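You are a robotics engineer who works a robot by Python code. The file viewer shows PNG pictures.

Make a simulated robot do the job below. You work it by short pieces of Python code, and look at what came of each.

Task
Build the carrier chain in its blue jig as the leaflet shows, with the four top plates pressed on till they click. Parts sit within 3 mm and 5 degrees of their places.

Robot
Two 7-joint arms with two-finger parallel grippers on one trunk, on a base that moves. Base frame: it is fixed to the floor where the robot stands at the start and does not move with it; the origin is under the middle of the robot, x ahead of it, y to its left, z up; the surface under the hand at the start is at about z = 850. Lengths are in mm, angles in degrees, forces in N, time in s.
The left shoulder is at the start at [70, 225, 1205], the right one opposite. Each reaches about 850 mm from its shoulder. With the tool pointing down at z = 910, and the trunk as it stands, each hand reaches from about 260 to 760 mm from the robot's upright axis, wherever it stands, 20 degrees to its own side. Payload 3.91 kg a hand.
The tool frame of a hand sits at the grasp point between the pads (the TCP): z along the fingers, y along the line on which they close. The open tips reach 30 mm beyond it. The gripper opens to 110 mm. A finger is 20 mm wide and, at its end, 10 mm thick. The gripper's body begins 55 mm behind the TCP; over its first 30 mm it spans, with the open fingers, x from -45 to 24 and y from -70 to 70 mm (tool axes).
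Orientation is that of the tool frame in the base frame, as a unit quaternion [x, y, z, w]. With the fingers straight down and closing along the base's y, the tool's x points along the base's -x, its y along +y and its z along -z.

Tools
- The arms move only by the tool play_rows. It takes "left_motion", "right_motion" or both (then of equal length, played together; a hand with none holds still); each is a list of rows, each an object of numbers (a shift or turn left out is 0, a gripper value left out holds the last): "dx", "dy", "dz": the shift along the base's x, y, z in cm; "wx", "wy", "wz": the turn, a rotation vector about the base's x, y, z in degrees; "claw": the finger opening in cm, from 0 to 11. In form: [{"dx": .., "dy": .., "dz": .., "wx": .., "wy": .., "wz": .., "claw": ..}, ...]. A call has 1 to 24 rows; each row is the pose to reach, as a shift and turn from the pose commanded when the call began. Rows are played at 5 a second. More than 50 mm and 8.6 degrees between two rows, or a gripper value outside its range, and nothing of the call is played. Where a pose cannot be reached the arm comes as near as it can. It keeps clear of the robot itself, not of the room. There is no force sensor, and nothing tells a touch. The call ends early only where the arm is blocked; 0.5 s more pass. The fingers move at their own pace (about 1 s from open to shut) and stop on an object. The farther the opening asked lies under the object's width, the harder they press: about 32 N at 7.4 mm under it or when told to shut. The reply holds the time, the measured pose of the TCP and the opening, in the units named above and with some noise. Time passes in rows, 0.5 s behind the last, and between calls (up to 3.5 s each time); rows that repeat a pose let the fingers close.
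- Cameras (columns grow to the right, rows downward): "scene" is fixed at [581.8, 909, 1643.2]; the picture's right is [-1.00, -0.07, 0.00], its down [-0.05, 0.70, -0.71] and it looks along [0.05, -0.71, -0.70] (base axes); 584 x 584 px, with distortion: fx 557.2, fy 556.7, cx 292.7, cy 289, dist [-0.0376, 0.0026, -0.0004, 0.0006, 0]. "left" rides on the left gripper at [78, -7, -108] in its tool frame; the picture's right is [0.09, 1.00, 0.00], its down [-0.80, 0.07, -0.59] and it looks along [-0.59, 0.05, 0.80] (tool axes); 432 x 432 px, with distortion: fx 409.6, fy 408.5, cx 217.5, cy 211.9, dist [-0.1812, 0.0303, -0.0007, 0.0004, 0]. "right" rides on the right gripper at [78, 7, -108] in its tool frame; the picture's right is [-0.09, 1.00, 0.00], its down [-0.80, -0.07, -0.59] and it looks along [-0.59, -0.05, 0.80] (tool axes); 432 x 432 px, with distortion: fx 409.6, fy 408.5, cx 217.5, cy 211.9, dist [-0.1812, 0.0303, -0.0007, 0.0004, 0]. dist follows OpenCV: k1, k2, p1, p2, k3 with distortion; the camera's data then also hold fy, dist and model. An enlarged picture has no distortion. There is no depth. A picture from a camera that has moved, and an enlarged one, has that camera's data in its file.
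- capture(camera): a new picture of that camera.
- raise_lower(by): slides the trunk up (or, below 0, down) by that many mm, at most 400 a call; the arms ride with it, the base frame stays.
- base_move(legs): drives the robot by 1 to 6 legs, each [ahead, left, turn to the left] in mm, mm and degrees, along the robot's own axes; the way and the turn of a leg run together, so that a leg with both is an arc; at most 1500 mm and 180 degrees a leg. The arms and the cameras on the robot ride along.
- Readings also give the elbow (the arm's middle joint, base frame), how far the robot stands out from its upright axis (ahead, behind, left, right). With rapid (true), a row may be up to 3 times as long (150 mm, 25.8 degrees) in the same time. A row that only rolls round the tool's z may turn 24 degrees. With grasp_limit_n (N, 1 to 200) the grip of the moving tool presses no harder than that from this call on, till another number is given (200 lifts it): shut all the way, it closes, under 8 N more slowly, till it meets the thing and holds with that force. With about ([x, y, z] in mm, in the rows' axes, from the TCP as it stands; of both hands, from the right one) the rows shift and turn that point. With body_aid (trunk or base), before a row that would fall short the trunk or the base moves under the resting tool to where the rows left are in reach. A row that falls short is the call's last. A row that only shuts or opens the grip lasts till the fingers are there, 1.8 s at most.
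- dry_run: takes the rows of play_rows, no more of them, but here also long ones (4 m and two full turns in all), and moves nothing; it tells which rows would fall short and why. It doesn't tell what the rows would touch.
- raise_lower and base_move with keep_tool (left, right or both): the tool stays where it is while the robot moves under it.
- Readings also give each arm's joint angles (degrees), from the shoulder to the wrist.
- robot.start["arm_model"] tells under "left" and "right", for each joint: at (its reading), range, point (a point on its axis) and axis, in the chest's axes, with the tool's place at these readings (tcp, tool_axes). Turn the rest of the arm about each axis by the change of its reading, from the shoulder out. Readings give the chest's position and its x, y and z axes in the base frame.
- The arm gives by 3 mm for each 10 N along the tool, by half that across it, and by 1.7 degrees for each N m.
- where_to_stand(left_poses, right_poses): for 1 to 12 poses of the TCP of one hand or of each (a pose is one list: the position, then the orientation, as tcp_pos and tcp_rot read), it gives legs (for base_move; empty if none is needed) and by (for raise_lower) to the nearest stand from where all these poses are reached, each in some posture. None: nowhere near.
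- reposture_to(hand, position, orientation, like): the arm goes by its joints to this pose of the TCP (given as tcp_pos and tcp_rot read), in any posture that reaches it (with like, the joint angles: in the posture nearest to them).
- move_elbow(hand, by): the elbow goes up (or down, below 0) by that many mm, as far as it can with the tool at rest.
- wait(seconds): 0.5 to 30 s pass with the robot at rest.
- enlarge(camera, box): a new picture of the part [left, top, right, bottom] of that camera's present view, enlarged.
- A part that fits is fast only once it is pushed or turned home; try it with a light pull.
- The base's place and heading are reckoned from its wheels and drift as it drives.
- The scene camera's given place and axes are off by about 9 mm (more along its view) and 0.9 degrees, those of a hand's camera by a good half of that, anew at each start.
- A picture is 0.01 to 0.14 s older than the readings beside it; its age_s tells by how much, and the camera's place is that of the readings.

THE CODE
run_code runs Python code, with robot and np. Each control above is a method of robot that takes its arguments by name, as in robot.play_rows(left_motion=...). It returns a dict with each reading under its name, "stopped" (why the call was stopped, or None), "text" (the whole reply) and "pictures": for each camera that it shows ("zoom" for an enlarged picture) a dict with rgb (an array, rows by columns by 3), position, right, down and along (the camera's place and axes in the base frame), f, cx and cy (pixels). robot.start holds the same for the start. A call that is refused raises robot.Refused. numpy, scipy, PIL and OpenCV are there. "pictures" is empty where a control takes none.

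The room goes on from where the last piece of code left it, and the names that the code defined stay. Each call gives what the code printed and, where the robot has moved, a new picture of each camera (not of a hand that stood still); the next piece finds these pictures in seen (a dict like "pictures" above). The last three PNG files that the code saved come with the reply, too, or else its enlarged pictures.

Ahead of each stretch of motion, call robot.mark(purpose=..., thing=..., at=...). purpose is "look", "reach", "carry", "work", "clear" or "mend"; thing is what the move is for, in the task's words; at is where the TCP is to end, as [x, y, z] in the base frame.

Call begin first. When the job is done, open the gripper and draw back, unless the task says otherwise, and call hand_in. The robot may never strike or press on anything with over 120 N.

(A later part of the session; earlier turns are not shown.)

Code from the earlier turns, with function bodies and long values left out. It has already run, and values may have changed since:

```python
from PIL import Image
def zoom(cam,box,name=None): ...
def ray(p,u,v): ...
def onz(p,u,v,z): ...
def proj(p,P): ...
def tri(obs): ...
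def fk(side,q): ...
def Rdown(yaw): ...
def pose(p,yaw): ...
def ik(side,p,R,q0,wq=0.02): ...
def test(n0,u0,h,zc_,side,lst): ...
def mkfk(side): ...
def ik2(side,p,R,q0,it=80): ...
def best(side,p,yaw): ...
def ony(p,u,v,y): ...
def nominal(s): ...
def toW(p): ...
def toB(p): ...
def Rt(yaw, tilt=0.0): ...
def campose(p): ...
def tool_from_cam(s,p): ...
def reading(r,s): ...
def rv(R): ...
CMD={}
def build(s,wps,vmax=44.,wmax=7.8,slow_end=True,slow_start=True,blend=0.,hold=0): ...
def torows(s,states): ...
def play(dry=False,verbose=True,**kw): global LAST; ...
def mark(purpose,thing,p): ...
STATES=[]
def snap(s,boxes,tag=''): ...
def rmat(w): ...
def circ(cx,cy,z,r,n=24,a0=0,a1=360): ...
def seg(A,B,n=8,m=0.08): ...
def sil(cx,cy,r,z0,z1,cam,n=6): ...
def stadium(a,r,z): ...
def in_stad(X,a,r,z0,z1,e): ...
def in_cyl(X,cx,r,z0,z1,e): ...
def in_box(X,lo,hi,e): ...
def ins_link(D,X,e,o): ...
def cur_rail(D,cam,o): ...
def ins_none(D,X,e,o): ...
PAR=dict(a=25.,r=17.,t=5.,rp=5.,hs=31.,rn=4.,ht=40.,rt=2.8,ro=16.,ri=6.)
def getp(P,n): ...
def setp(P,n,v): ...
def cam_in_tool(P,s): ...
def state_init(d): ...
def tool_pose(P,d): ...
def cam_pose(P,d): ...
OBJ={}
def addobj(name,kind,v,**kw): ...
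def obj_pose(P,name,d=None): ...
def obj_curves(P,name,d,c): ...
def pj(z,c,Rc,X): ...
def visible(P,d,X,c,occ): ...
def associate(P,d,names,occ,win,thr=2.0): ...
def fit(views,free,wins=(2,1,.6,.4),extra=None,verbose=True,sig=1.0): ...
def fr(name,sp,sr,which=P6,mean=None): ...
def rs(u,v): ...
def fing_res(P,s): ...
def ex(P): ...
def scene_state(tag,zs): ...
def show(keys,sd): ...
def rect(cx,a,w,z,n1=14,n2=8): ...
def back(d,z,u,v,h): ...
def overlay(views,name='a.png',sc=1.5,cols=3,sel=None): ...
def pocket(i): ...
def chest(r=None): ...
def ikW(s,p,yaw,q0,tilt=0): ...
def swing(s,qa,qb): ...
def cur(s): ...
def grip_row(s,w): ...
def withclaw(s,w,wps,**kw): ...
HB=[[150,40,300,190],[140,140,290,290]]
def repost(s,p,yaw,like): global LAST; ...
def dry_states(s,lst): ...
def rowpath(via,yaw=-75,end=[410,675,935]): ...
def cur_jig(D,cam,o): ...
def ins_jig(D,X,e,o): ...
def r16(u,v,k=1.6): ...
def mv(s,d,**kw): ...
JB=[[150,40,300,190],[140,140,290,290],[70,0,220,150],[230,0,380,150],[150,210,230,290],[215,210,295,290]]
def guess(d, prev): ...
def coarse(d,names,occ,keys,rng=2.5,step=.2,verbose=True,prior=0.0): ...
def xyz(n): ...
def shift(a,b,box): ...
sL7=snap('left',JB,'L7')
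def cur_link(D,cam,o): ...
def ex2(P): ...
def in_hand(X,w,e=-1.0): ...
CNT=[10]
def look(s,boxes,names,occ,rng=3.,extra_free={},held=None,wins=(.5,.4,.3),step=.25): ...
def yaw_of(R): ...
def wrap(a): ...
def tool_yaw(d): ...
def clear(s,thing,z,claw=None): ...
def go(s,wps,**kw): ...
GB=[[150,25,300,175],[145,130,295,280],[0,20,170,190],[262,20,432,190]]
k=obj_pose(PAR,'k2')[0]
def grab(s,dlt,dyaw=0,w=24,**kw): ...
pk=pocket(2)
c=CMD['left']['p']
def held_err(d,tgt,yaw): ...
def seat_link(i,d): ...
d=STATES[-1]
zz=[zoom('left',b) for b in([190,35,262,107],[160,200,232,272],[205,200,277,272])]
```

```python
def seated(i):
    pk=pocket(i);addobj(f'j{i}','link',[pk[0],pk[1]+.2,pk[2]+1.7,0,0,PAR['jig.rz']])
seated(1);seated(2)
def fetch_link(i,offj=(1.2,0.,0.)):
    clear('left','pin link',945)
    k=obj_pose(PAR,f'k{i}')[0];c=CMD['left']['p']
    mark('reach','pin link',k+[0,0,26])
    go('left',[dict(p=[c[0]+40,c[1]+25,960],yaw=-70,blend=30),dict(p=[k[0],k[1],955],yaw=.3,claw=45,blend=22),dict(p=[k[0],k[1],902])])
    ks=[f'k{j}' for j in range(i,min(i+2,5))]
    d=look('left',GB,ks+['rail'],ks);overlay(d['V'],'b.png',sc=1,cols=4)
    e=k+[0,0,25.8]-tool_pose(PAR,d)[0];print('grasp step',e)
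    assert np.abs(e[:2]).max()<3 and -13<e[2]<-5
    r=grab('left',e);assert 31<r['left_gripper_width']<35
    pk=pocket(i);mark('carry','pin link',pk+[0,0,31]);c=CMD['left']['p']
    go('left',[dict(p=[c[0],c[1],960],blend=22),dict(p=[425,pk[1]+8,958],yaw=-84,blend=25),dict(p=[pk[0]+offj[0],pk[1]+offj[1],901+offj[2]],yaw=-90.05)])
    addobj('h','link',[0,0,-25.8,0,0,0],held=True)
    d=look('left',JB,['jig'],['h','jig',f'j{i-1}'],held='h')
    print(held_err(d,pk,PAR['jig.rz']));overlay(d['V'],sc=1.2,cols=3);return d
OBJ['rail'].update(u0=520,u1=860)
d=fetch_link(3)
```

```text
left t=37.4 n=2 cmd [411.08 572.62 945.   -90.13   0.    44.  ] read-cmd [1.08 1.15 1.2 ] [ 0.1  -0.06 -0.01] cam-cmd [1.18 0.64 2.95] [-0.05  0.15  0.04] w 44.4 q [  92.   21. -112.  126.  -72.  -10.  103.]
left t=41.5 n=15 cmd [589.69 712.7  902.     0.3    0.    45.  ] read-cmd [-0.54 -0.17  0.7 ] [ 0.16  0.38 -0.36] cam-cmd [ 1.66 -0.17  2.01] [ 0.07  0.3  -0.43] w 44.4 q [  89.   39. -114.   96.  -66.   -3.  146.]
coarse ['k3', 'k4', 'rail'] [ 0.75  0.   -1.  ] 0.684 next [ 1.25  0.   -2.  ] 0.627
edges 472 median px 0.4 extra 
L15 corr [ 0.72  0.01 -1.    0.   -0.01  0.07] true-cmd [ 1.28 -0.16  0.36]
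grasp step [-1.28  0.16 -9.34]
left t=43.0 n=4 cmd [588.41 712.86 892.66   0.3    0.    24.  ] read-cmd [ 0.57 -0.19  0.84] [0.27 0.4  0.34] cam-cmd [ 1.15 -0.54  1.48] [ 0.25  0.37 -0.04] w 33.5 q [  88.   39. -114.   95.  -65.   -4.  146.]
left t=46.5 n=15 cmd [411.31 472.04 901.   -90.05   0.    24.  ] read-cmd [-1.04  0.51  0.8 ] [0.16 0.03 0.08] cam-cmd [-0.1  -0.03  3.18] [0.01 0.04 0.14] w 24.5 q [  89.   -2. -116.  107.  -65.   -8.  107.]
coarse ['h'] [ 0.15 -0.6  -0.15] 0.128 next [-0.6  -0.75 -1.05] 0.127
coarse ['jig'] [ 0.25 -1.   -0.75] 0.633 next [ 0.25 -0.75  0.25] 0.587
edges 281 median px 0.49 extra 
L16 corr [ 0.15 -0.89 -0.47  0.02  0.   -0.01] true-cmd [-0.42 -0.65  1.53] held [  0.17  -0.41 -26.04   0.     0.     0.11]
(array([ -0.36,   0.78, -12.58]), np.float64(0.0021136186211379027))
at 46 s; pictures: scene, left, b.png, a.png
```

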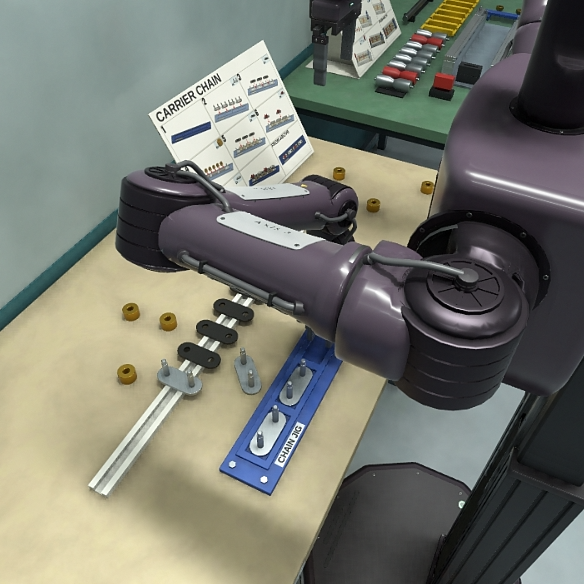

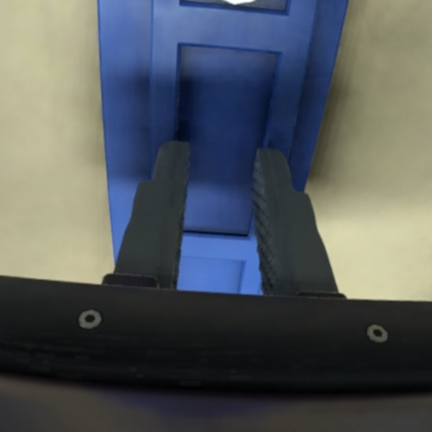

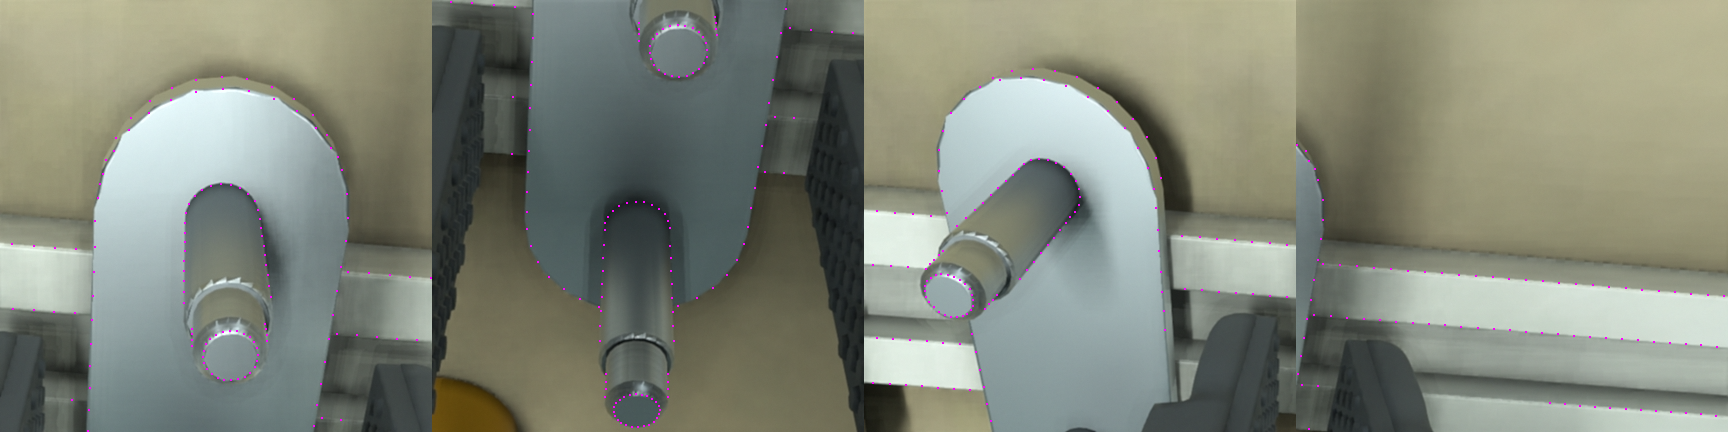

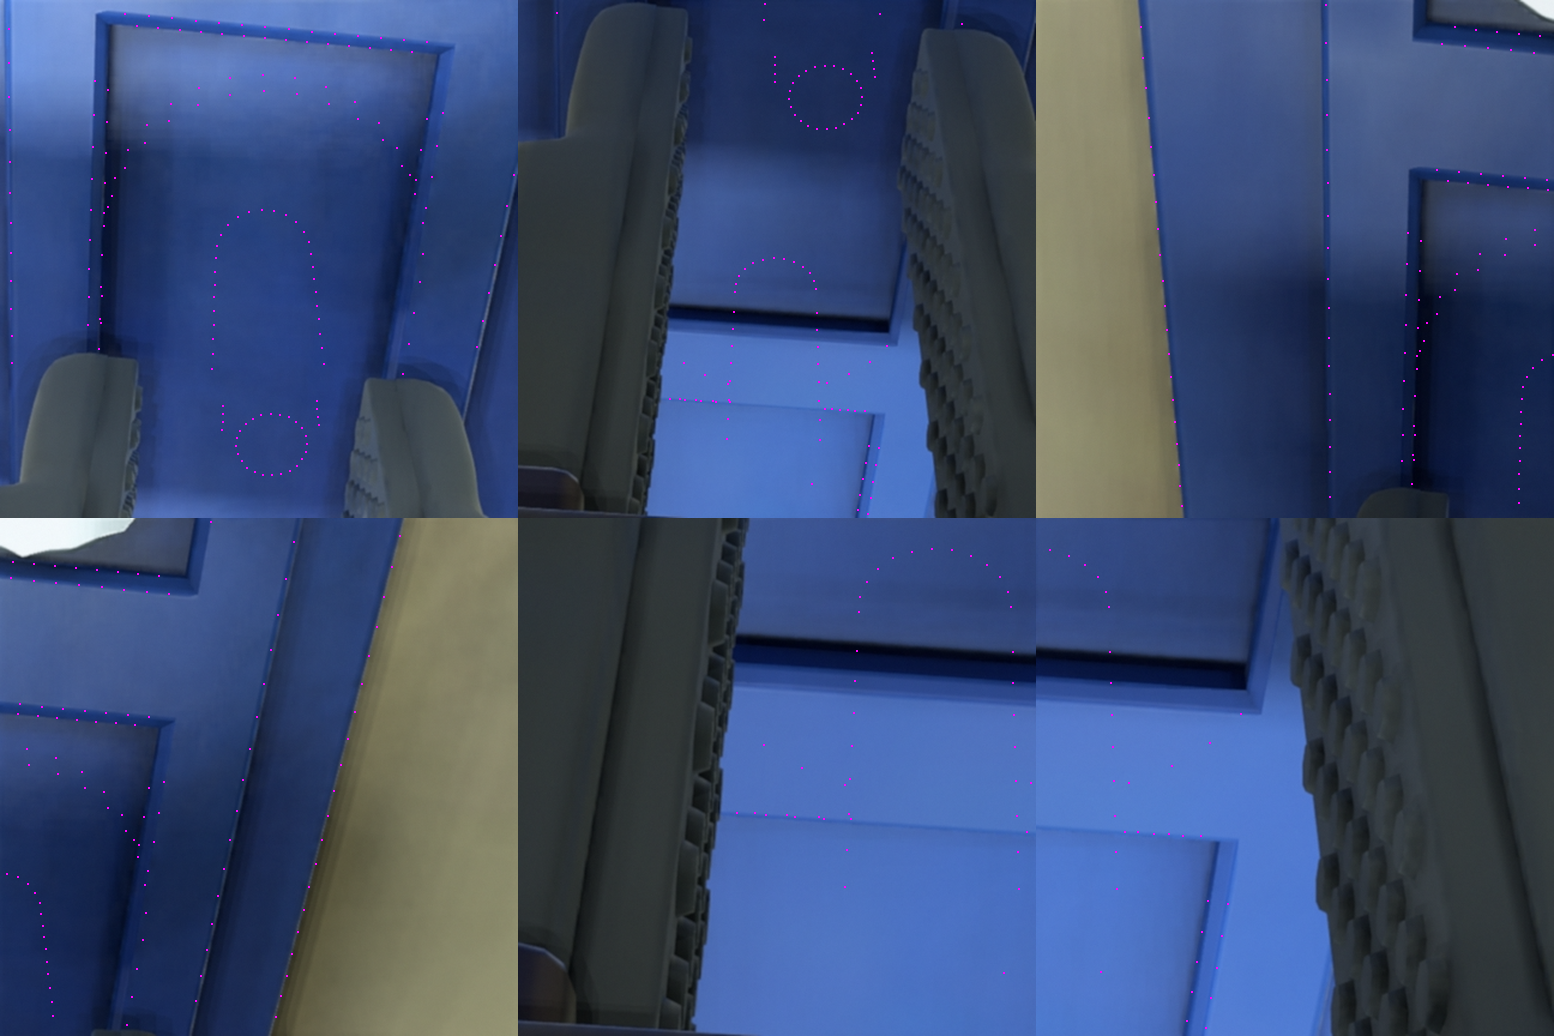

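```python
zs1=zoom('scene',[205,325,290,410]);zs2=zoom('scene',[145,325,230,410]);zs3=zoom('scene',[180,280,275,375])
for z in(zs1,zs2,zs3):pass
sS2=scene_state('S',[zs1,zs2,zs3])
overlay([(sS2,['k4','rail','jig','j1','j2'],['k4','j1','j2','jig'])],sc=1.4)
print(STATES[-2]['tag'],STATES[-2]['w'])
```

```text
L15 44.4
at 46 s; pictures: a.png
```

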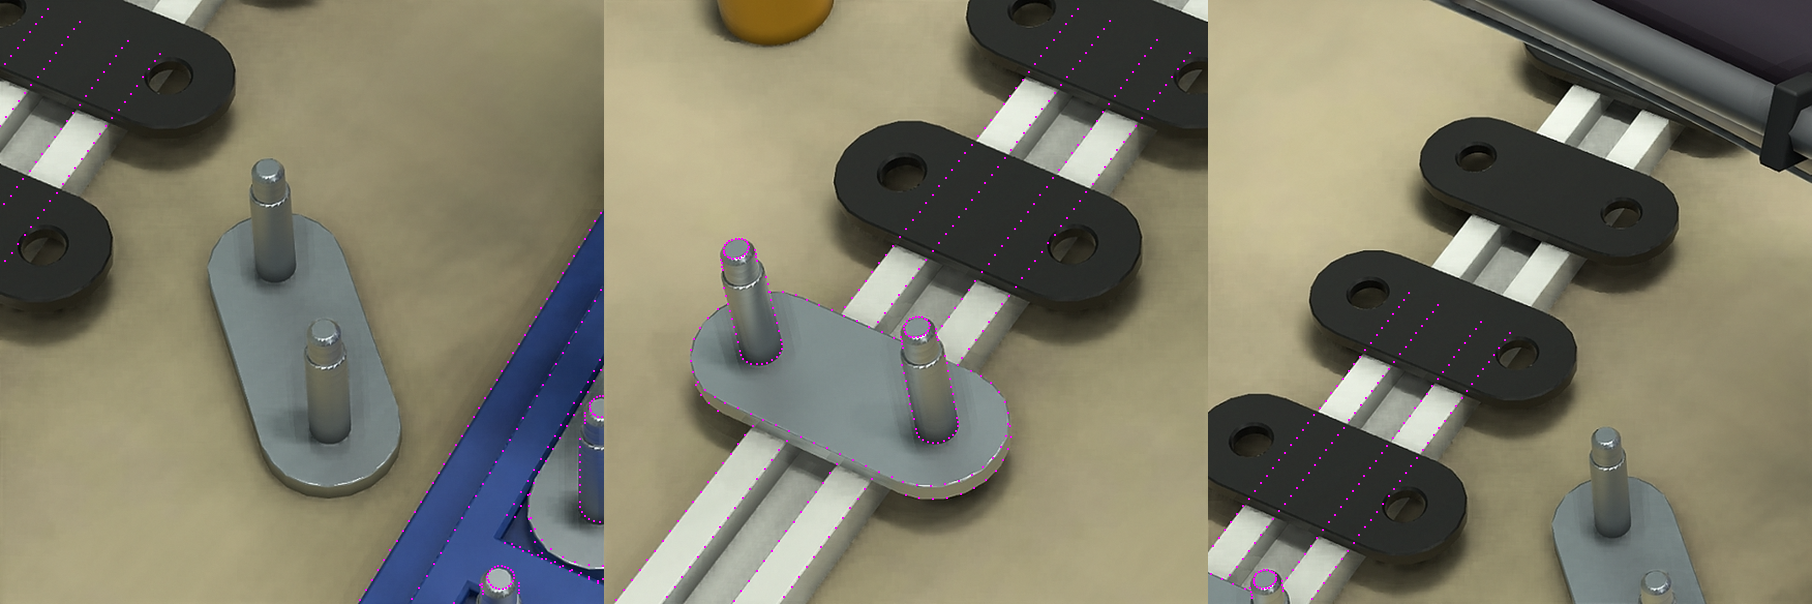

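```python
A=back(sS2,zs1,259,163.4,849.5+45);B=back(sS2,zs1,313,318,849.5+45);print(A,B,np.linalg.norm(A-B))
addobj('k3','link',[*(A+B)[:2]/2,855.5,0,0,np.degrees(np.arctan2(*(A-B)[[1,0]]))])
sS2['tag']='S2';setp(PAR,'S2.',getp(PAR,'S.'))
free={**fr('k3.',3,3,('x','y','rz')),'k3.z':(855.5,.7),**fr('S2.',1,.05)}
V=[(sS2,['k3','k4','rail','jig','j1','j2'],['k3','k4','j1','j2','jig'])]
OBJ['rail'].update(u0=600)
sd=fit(V,free,wins=(1.2,.8,.5));show(free,sd);overlay(V,sc=1.4)
```

```text
[515.21 565.69 894.5 ] [480.17 600.7  894.5 ] 49.538066228480986
edges 847 median px 0.33 extra 
k3.x=498.10±0.21 k3.y=582.71±0.31 k3.rz=-44.97±0.06 k3.z=855.43±0.51 S2.x=-9.48±0.39 S2.y=-0.01±0.47 S2.z=2.93±0.33 S2.rx=0.39±0.03 S2.ry=1.06±0.02 S2.rz=0.03±0.02
at 46 s; pictures: a.png
```

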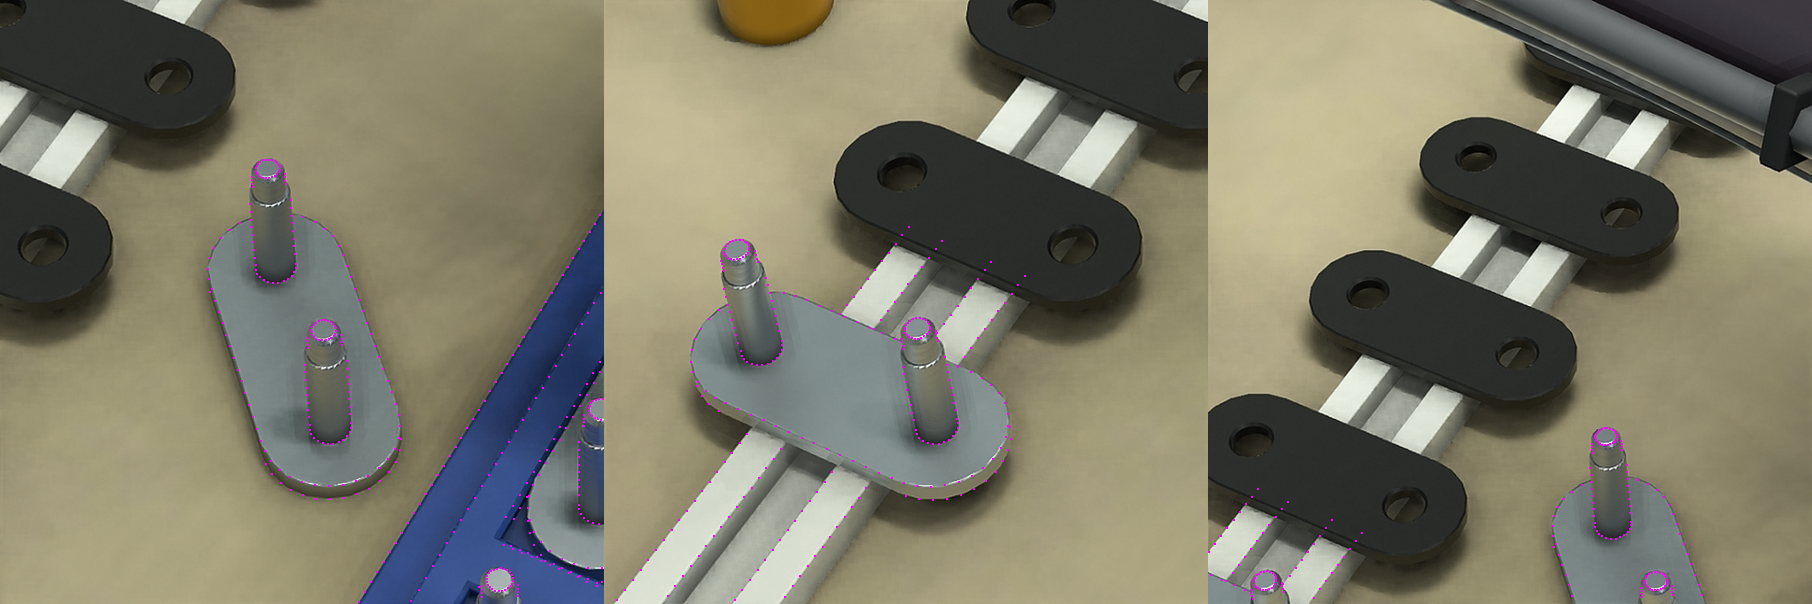

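```python
k=obj_pose(PAR,'k3')[0];c=CMD['left']['p']
mark('mend','pin link',k+[0,0,24])
go('left',[dict(p=[c[0]+4,c[1]+4,950],claw=36,blend=20),dict(p=[k[0],k[1],945],yaw=-45,claw=46,blend=20),dict(p=[k[0],k[1],888])],vmax=35)
d=look('left',GB[:2],['k3'],['k3'],rng=3.5,extra_free={'k3.rz':(None,1)});overlay(d['V'],'a.png',sc=1.3,cols=4)
e=k+[0,0,24]-tool_pose(PAR,d)[0];print('grasp step',e,wrap(PAR['k3.rz']-tool_yaw(d)))
```

```text
left t=49.5 n=10 cmd [498.1  582.71 888.   -45.     0.    46.  ] read-cmd [-0.76 -0.11  0.3 ] [-0.09  0.14  0.04] cam-cmd [-0.52 -1.83  1.32] [-0.19  0.14 -0.11] w 45.8 q [  88.   22. -117.  106.  -64.  -10.  128.]
coarse ['k3'] [-0.25  0.   -0.75] 0.67 next [-0.5   0.25  0.25] 0.641
edges 219 median px 0.57 extra 
L17 corr [-0.28  0.06 -0.64  0.01  0.01  0.  ] true-cmd [-0.92 -0.91  0.17]
grasp step [ 0.92  0.91 -8.75] 0.03013718863277859
at 50 s; pictures: scene, left, a.png
```

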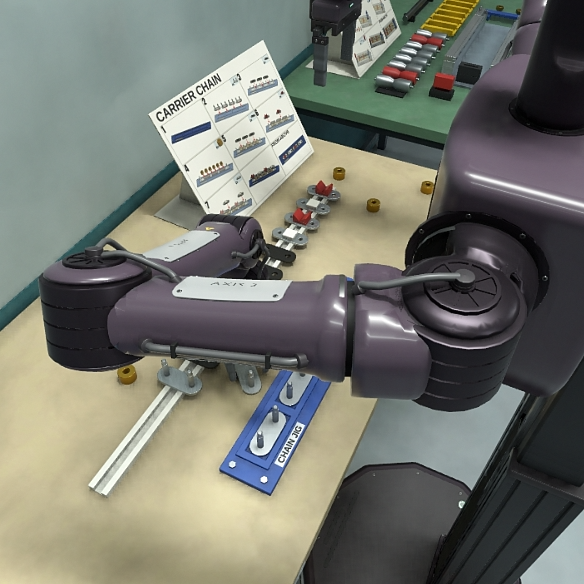

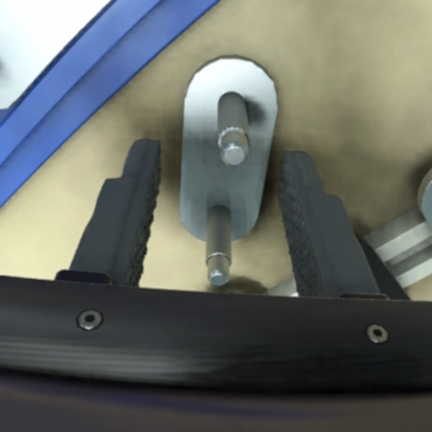

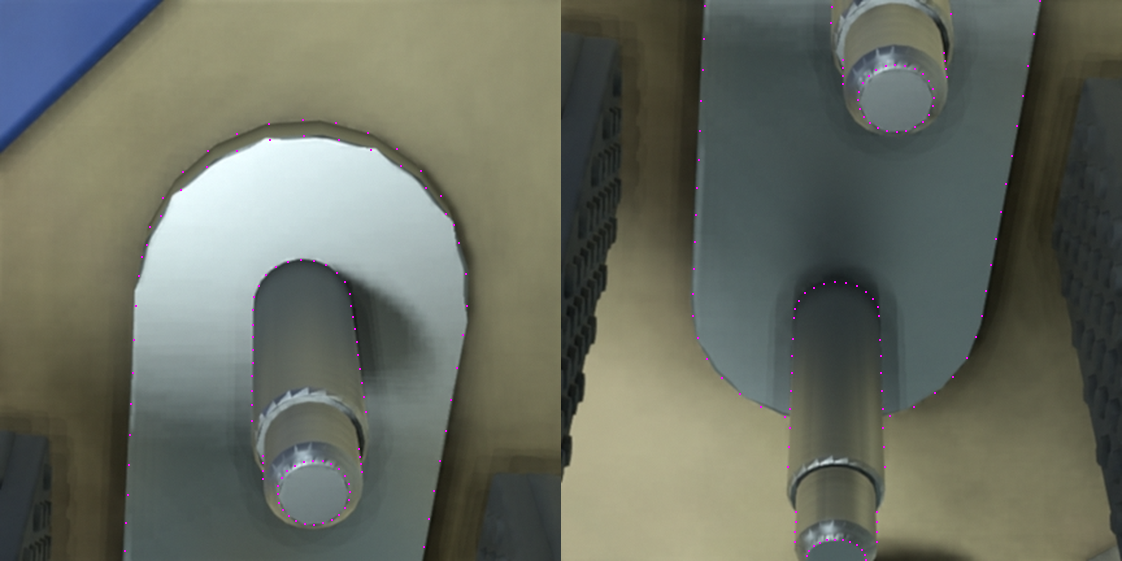

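```python
r=grab('left',e+[0,0,-1.0])
addobj('h','link',[0,0,-24,0,0,0],held=True)
def hold_check(s,boxes,rng=2.5):
    CNT[0]+=1;tag=s[0].upper()+str(CNT[0]);d=snap(s,boxes,tag);state_init(d)
    coarse(d,['h'],['h'],xyz('h'),rng,step=.2,prior=.002)
    d['V']=[(d,['h'],['h'])]
    fit(d['V'],{**fr('h.',.5,.5,('x','y','z','rz')),**fr('h.',0,.3,('rx','ry'))},wins=(.5,.4,.3),sig=2.);print('held',getp(PAR,'h.'));return d
d=hold_check('left',HB+[[150,125,222,197],[235,130,307,202]]);overlay(d['V'],'a.png',sc=1.6,cols=2)
```

```text
left t=50.9 n=4 cmd [499.02 583.62 878.25 -45.     0.    24.  ] read-cmd [-1.56  0.    0.95] [-0.09  0.14  0.04] cam-cmd [-0.53 -1.24  1.38] [-0.03 -0.   -0.15] w 33.5 q [  87.   21. -117.  105.  -63.  -10.  127.]
coarse ['h'] [ 0.1 -0.1 -0.7] 0.623 next [-0.1 -0.1  0.3] 0.604
edges 211 median px 0.5 extra 
held [  0.11  -0.01 -24.7    0.19  -0.03  -0.01]
at 51 s; pictures: scene, left, a.png
```

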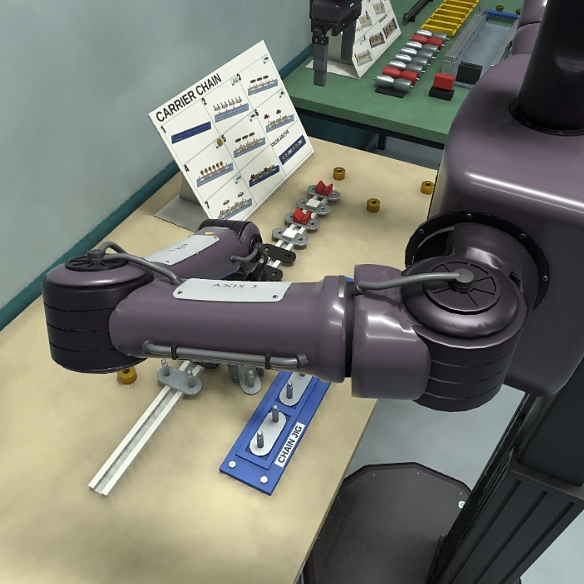

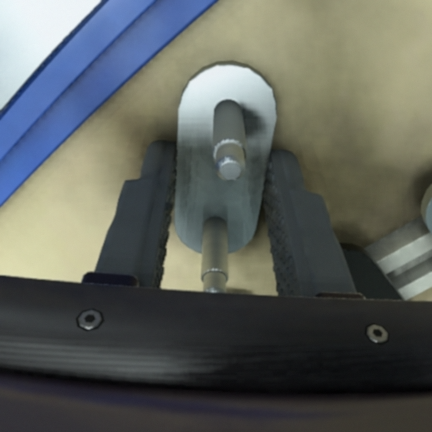

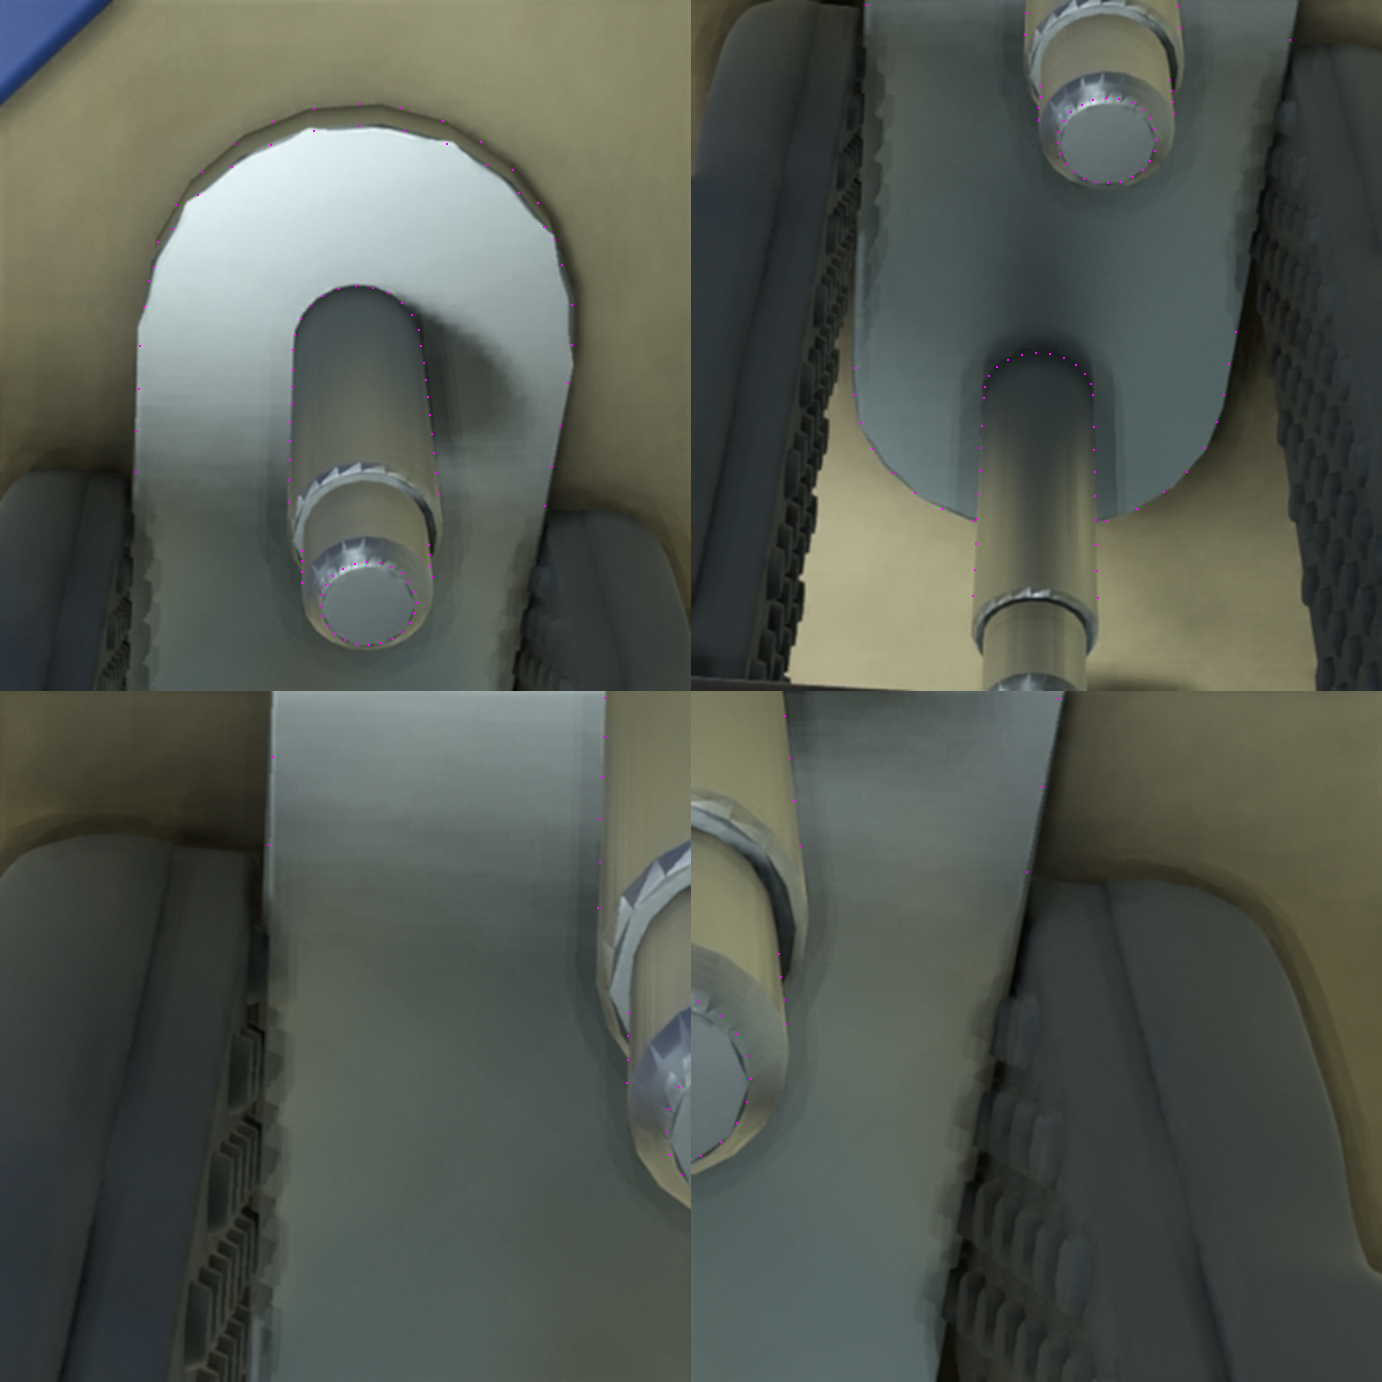

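```python
TIP=30.7
pk=pocket(3);mark('carry','pin link',pk+[0,0,31]);c=CMD['left']['p']
go('left',[dict(p=[c[0],c[1],945],blend=25),dict(p=[415,pk[1]+4,948],yaw=-88,blend=22),dict(p=[pk[0]+.6,pk[1]+.5,900],yaw=-90.0)],vmax=32,wmax=7)
d=look('left',JB,['jig'],['h','jig','j2'],held='h')
print(held_err(d,pk,PAR['jig.rz']));overlay(d['V'],sc=1.2,cols=3)
```

```text
left t=53.5 n=11 cmd [410.71 472.54 900.   -90.     0.    24.  ] read-cmd [-1.14 -0.39 -1.  ] [-0.13 -0.19  0.03] cam-cmd [-1.16 -1.03 -0.69] [ 0.   -0.09 -0.1 ] w 33.5 q [  88.   -2. -116.  106.  -65.   -9.  107.]
coarse ['h'] [-0. -0. -0.] 0.684 next [-0.3  -0.    1.05] 0.658
coarse ['jig'] [ 1.  -0.5  0. ] 0.639 next [ 0.75 -0.75 -1.  ] 0.583
edges 575 median px 0.49 extra 
L19 corr [ 0.94 -0.55  0.02  0.05 -0.   -0.01] true-cmd [-0.21 -1.25 -0.82] held [ -0.01  -0.04 -24.69   0.17   0.21   0.02]
(array([ -0.42,   0.75, -10.58]), np.float64(0.19230732331504896))
at 53 s; pictures: scene, left, a.png
```

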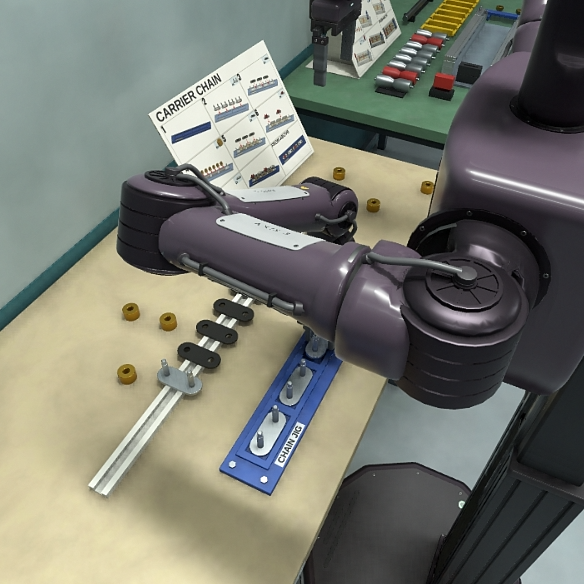

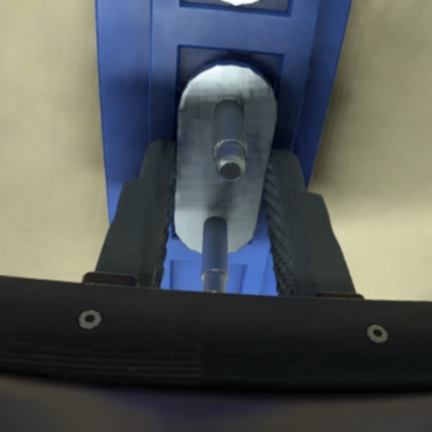

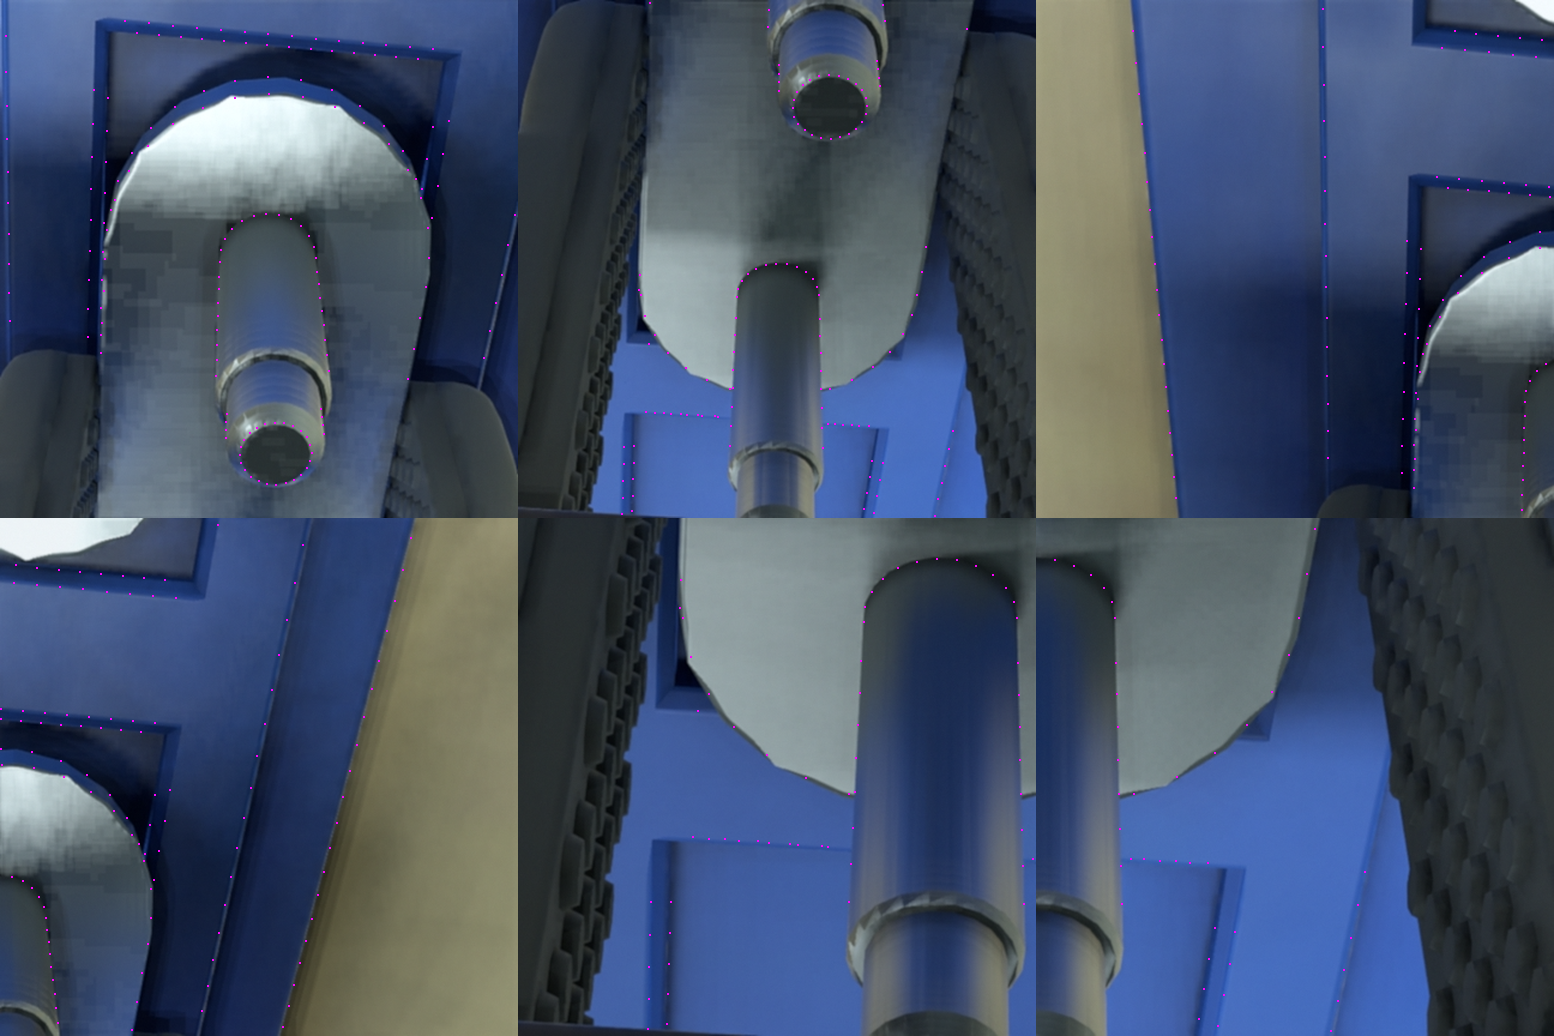

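```python
def seat_link(i,d):
    pk=pocket(i)+[0,.5,0];e,ey=held_err(d,pk,PAR['jig.rz']);dz=-(tool_pose(PAR,d)[0][2]-TIP-pk[2])-.1
    play(left=[mv('left',[e[0],e[1],dz*.5],yaw=ey),mv('left',[e[0],e[1],dz],yaw=ey)])
    js=[f'j{k}' for k in range(1,i)][-1:]
    d=look('left',JB,['jig'],['h','jig']+js,held='h');e,ey=held_err(d,pk,PAR['jig.rz']);print('err',e,ey)
    if np.abs(e[:2]).max()>.85 or abs(ey)>.7 or e[2]<-7: overlay(d['V'],sc=1.2,cols=3);return False,d
    return let_link(i)
def let_link(i):
    pk=pocket(i);js=[f'j{i-1}']
    mark('clear','pin link',CMD['left']['p']+[0,0,55])
    play(left=[grip_row('left',44)])
    n=f'j{i}';addobj(n,'link',[pk[0],pk[1]+1,pk[2]+2.3,0.5,0,PAR['jig.rz']])
    d=look('left',JB+[[190,35,262,107]],['jig'],['jig',n]+js)
    coarse(d,[n],[n,'jig'],xyz(n)[1:]+[n+'.rx'],[2,3,3],step=.1)
    d['V']=[(d,[n,'jig'],[n,'jig'])];fit([(d,[n],[n,'jig'])],fr(n+'.',2,3),wins=(.4,.3,.3))
    print('seat',obj_pose(PAR,n)[0]-pk,getp(PAR,n+'.')[3:]);overlay(d['V'],sc=1.2,cols=4,sel=[0,1,5,6]);seated(i);return True,d
ok,d=seat_link(3,d);print(ok)
```

```text
left t=54.2 n=2 cmd [410.29 473.79 895.33 -89.81   0.    24.  ] read-cmd [-0.36 -1.49  0.87] [-0.16 -0.03 -0.17] cam-cmd [-1.04 -1.09  0.8 ] [-0.08 -0.15 -0.26] w 33.5 q [  88.   -2. -117.  106.  -65.  -10.  106.]
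coarse ['h'] [-0. -0. -0.] 0.684 next [-0.3  -0.    1.05] 0.665
coarse ['jig'] [ 0.25 -0.25 -1.25] 0.641 next [ 0.25  0.   -0.25] 0.57
edges 586 median px 0.49 extra 
L20 corr [ 0.19 -0.22 -1.18  0.07  0.    0.01] true-cmd [-0.5  -1.51 -0.34] held [ -0.04  -0.02 -24.72   0.17   0.32   0.  ]
err [ 0.31  0.24 -6.36] 0.1713690225665232
left t=55.0 n=1 cmd [410.29 473.79 895.33 -89.81   0.    44.  ] read-cmd [-0.57 -0.71 -0.33] [ 0.1  -0.06 -0.17] cam-cmd [-1.29 -1.73  1.05] [ 0.02 -0.08 -0.2 ] w 44.2 q [  88.   -2. -117.  106.  -65.  -10.  106.]
coarse ['jig'] [ 1.  0. -1.] 0.65 next [1.   0.25 0.  ] 0.61
edges 418 median px 0.48 extra 
L21 corr [ 0.96  0.08 -0.78  0.03  0.    0.01] true-cmd [ 0.04 -1.13 -0.42]
coarse ['j3'] [-0.8 -1.2  0. ] 0.634 next [-0.4 -0.3  0.2] 0.617
edges 346 median px 0.59 extra 
seat [-0.16  0.52  1.71] [ 0.62  0.01 90.  ]
True
at 55 s; pictures: scene, left
```

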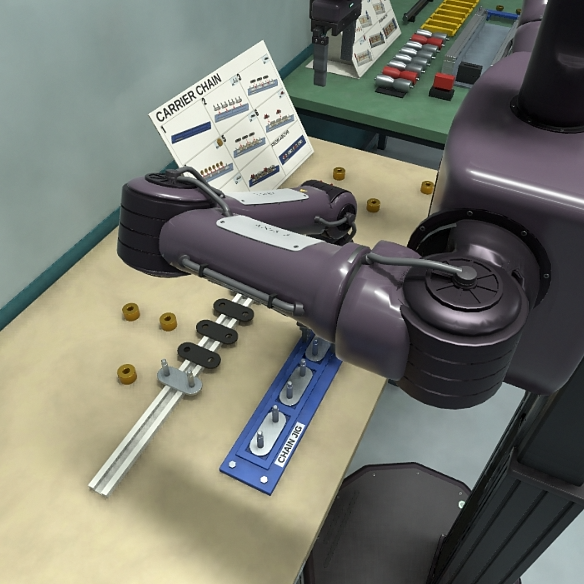

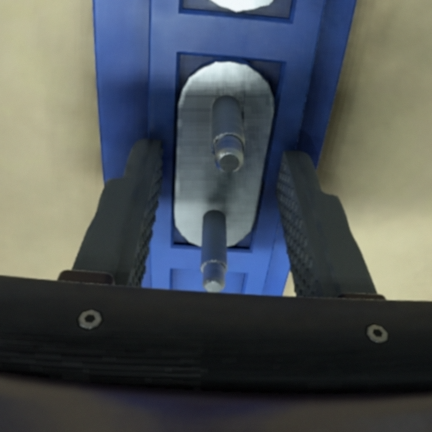

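```python
_ov=overlay;NI=[0]
def ov(V,**kw):
    NI[0]+=1;_ov(V,f'o{NI[0]}.png',**kw)
def overlay(V,name=None,**kw): ov(V,**kw)
clear('left','pin link',945)
k=obj_pose(PAR,'k4')[0];c=CMD['left']['p']
mark('reach','pin link',k+[0,0,24.6])
go('left',[dict(p=[c[0]+40,c[1]+25,958],yaw=-72,blend=30),dict(p=[k[0]-.6,k[1],953],yaw=.5,claw=45,blend=22),dict(p=[k[0]-.6,k[1],900])])
OBJ['rail'].update(u0=612)
d=look('left',GB+[[0,0,200,200],[0,100,200,300]],['k4','rail'],['k4']);ov(d['V'],sc=1,cols=3)
sL22=d
e=k+[0,0,24.1]-tool_pose(PAR,d)[0];print('grasp step',e,wrap(PAR['k4.rz']-tool_yaw(d)))
assert np.abs(e[:2]).max()<3 and -13<e[2]<-5
r=grab('left',e)
addobj('h','link',[0,0,-24.7,0,0,0],held=True)
d=hold_check('left',HB);ov(d['V'],sc=1.2)
```

```text
left t=56.0 n=2 cmd [410.29 473.79 945.   -89.81   0.    44.  ] read-cmd [ 2.39 -1.88 -0.7 ] [ 0.1  -0.06 -0.17] cam-cmd [ 1.69 -1.94 -0.99] [ 0.08 -0.11 -0.22] w 44.2 q [  92.    0. -111.  111.  -70.   -5.  109.]
left t=59.4 n=15 cmd [589.29 652.68 900.     0.5    0.    45.  ] read-cmd [-0.51 -0.9   0.7 ] [-0.13  0.09 -0.09] cam-cmd [-0.01 -2.26  0.92] [-0.03  0.06 -0.23] w 44.2 q [  87.   30. -112.   94.  -67.   -4.  153.]
coarse ['k4', 'rail'] [ 0.  -0.5 -1. ] 0.638 next [ 0.5 -0.5 -2. ] 0.622
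edges 382 median px 0.37 extra 
L22 corr [ 0.06 -0.58 -1.03  0.04  0.03 -0.04] true-cmd [-0.2  -2.16 -0.23]
grasp step [ 0.8   2.16 -8.46] -0.07454334600468826
left t=60.9 n=4 cmd [590.09 654.84 891.54   0.5    0.    24.  ] read-cmd [ 0.43 -0.73  1.06] [-0.05  0.22 -0.2 ] cam-cmd [ 0.23 -0.78  2.47] [ 0.13  0.23 -0.17] w 33.7 q [  86.   30. -112.   92.  -66.   -4.  152.]
coarse ['h'] [-0.3  0.1 -0.5] 0.613 next [-0.7 -0.1  0.5] 0.586
edges 179 median px 0.39 extra 
held [ -0.26   0.   -25.02  -0.04  -0.18  -0.07]
at 61 s; pictures: scene, left, o1.png, o2.png
```

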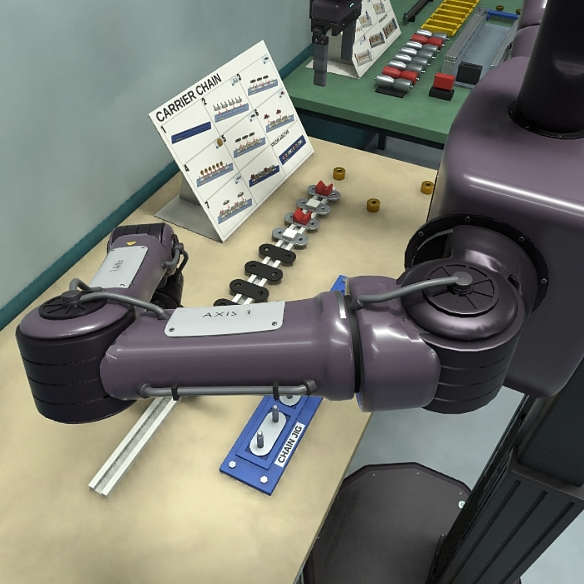

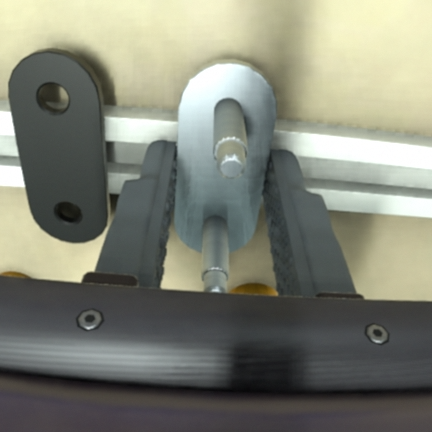

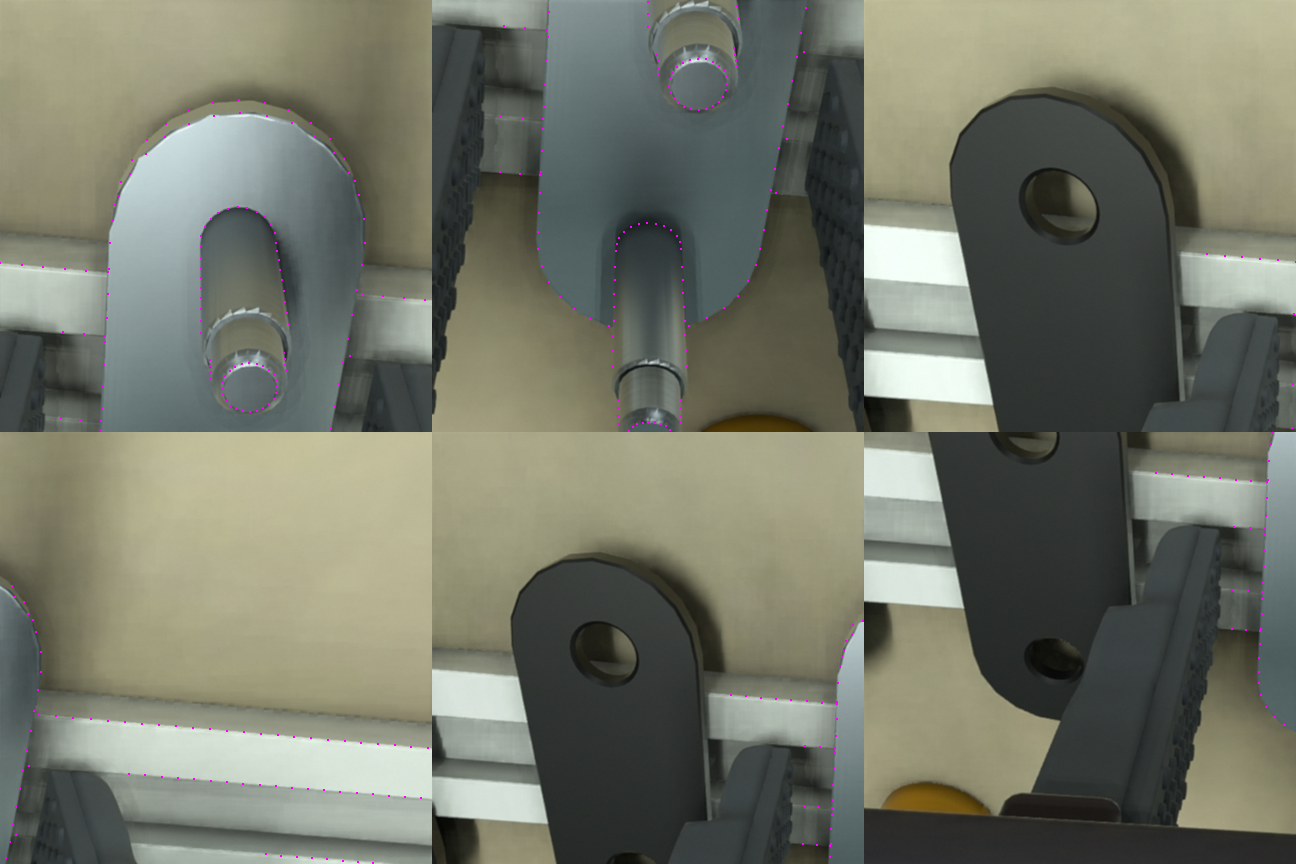

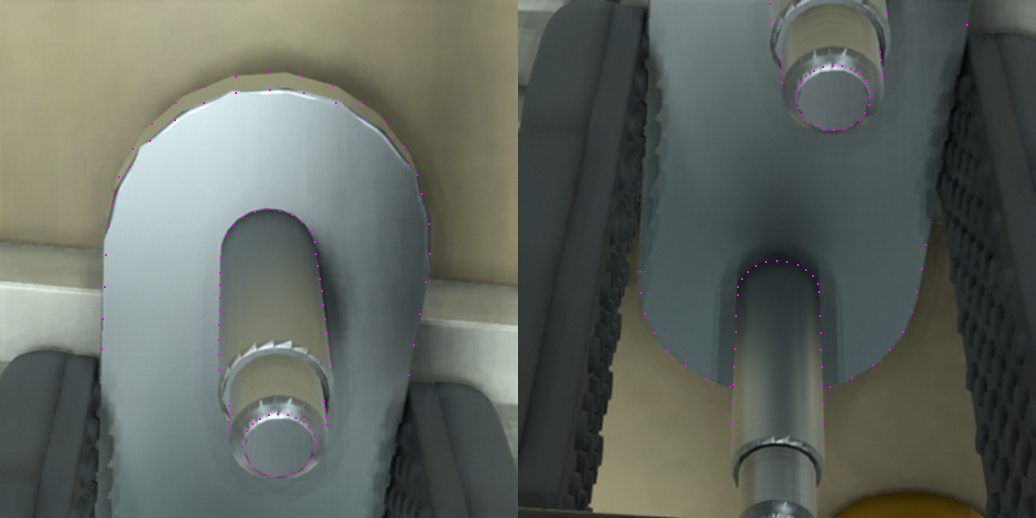

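```python
pk=pocket(4);mark('carry','pin link',pk+[0,0,31]);c=CMD['left']['p']
go('left',[dict(p=[c[0],c[1],950],blend=25),dict(p=[420,pk[1]+8,950],yaw=-86,blend=22),dict(p=[pk[0]+.6,pk[1]+1,900.5],yaw=-89.9)],vmax=34,wmax=7)
d=look('left',JB,['jig'],['h','jig','j3'],held='h')
print(held_err(d,pk,PAR['jig.rz']));ov(d['V'],sc=1.2,cols=3)
```

```text
left t=65.4 n=17 cmd [410.99 373.04 900.5  -89.9    0.    24.  ] read-cmd [-0.48  0.46  2.  ] [ 0.1  -0.06 -0.07] cam-cmd [-0.7   0.45  2.57] [ 0.12 -0.23 -0.11] w 33.7 q [  89.  -20. -115.   88.  -66.   -1.  108.]
coarse ['h'] [-0. -0. -0.] 0.686 next [-0.45 -0.    0.9 ] 0.655
coarse ['jig'] [ 0.5   0.25 -0.5 ] 0.636 next [0.5 0.5 0.5] 0.623
edges 530 median px 0.62 extra 
L24 corr [ 0.63  0.43  0.06 -0.06 -0.   -0.  ] true-cmd [0.04 0.89 2.35] held [ -0.34  -0.01 -25.02  -0.07  -0.03  -0.04]
(array([ -0.69,  -2.24, -13.93]), np.float64(0.19682630222240505))
at 65 s; pictures: scene, left, o3.png
```

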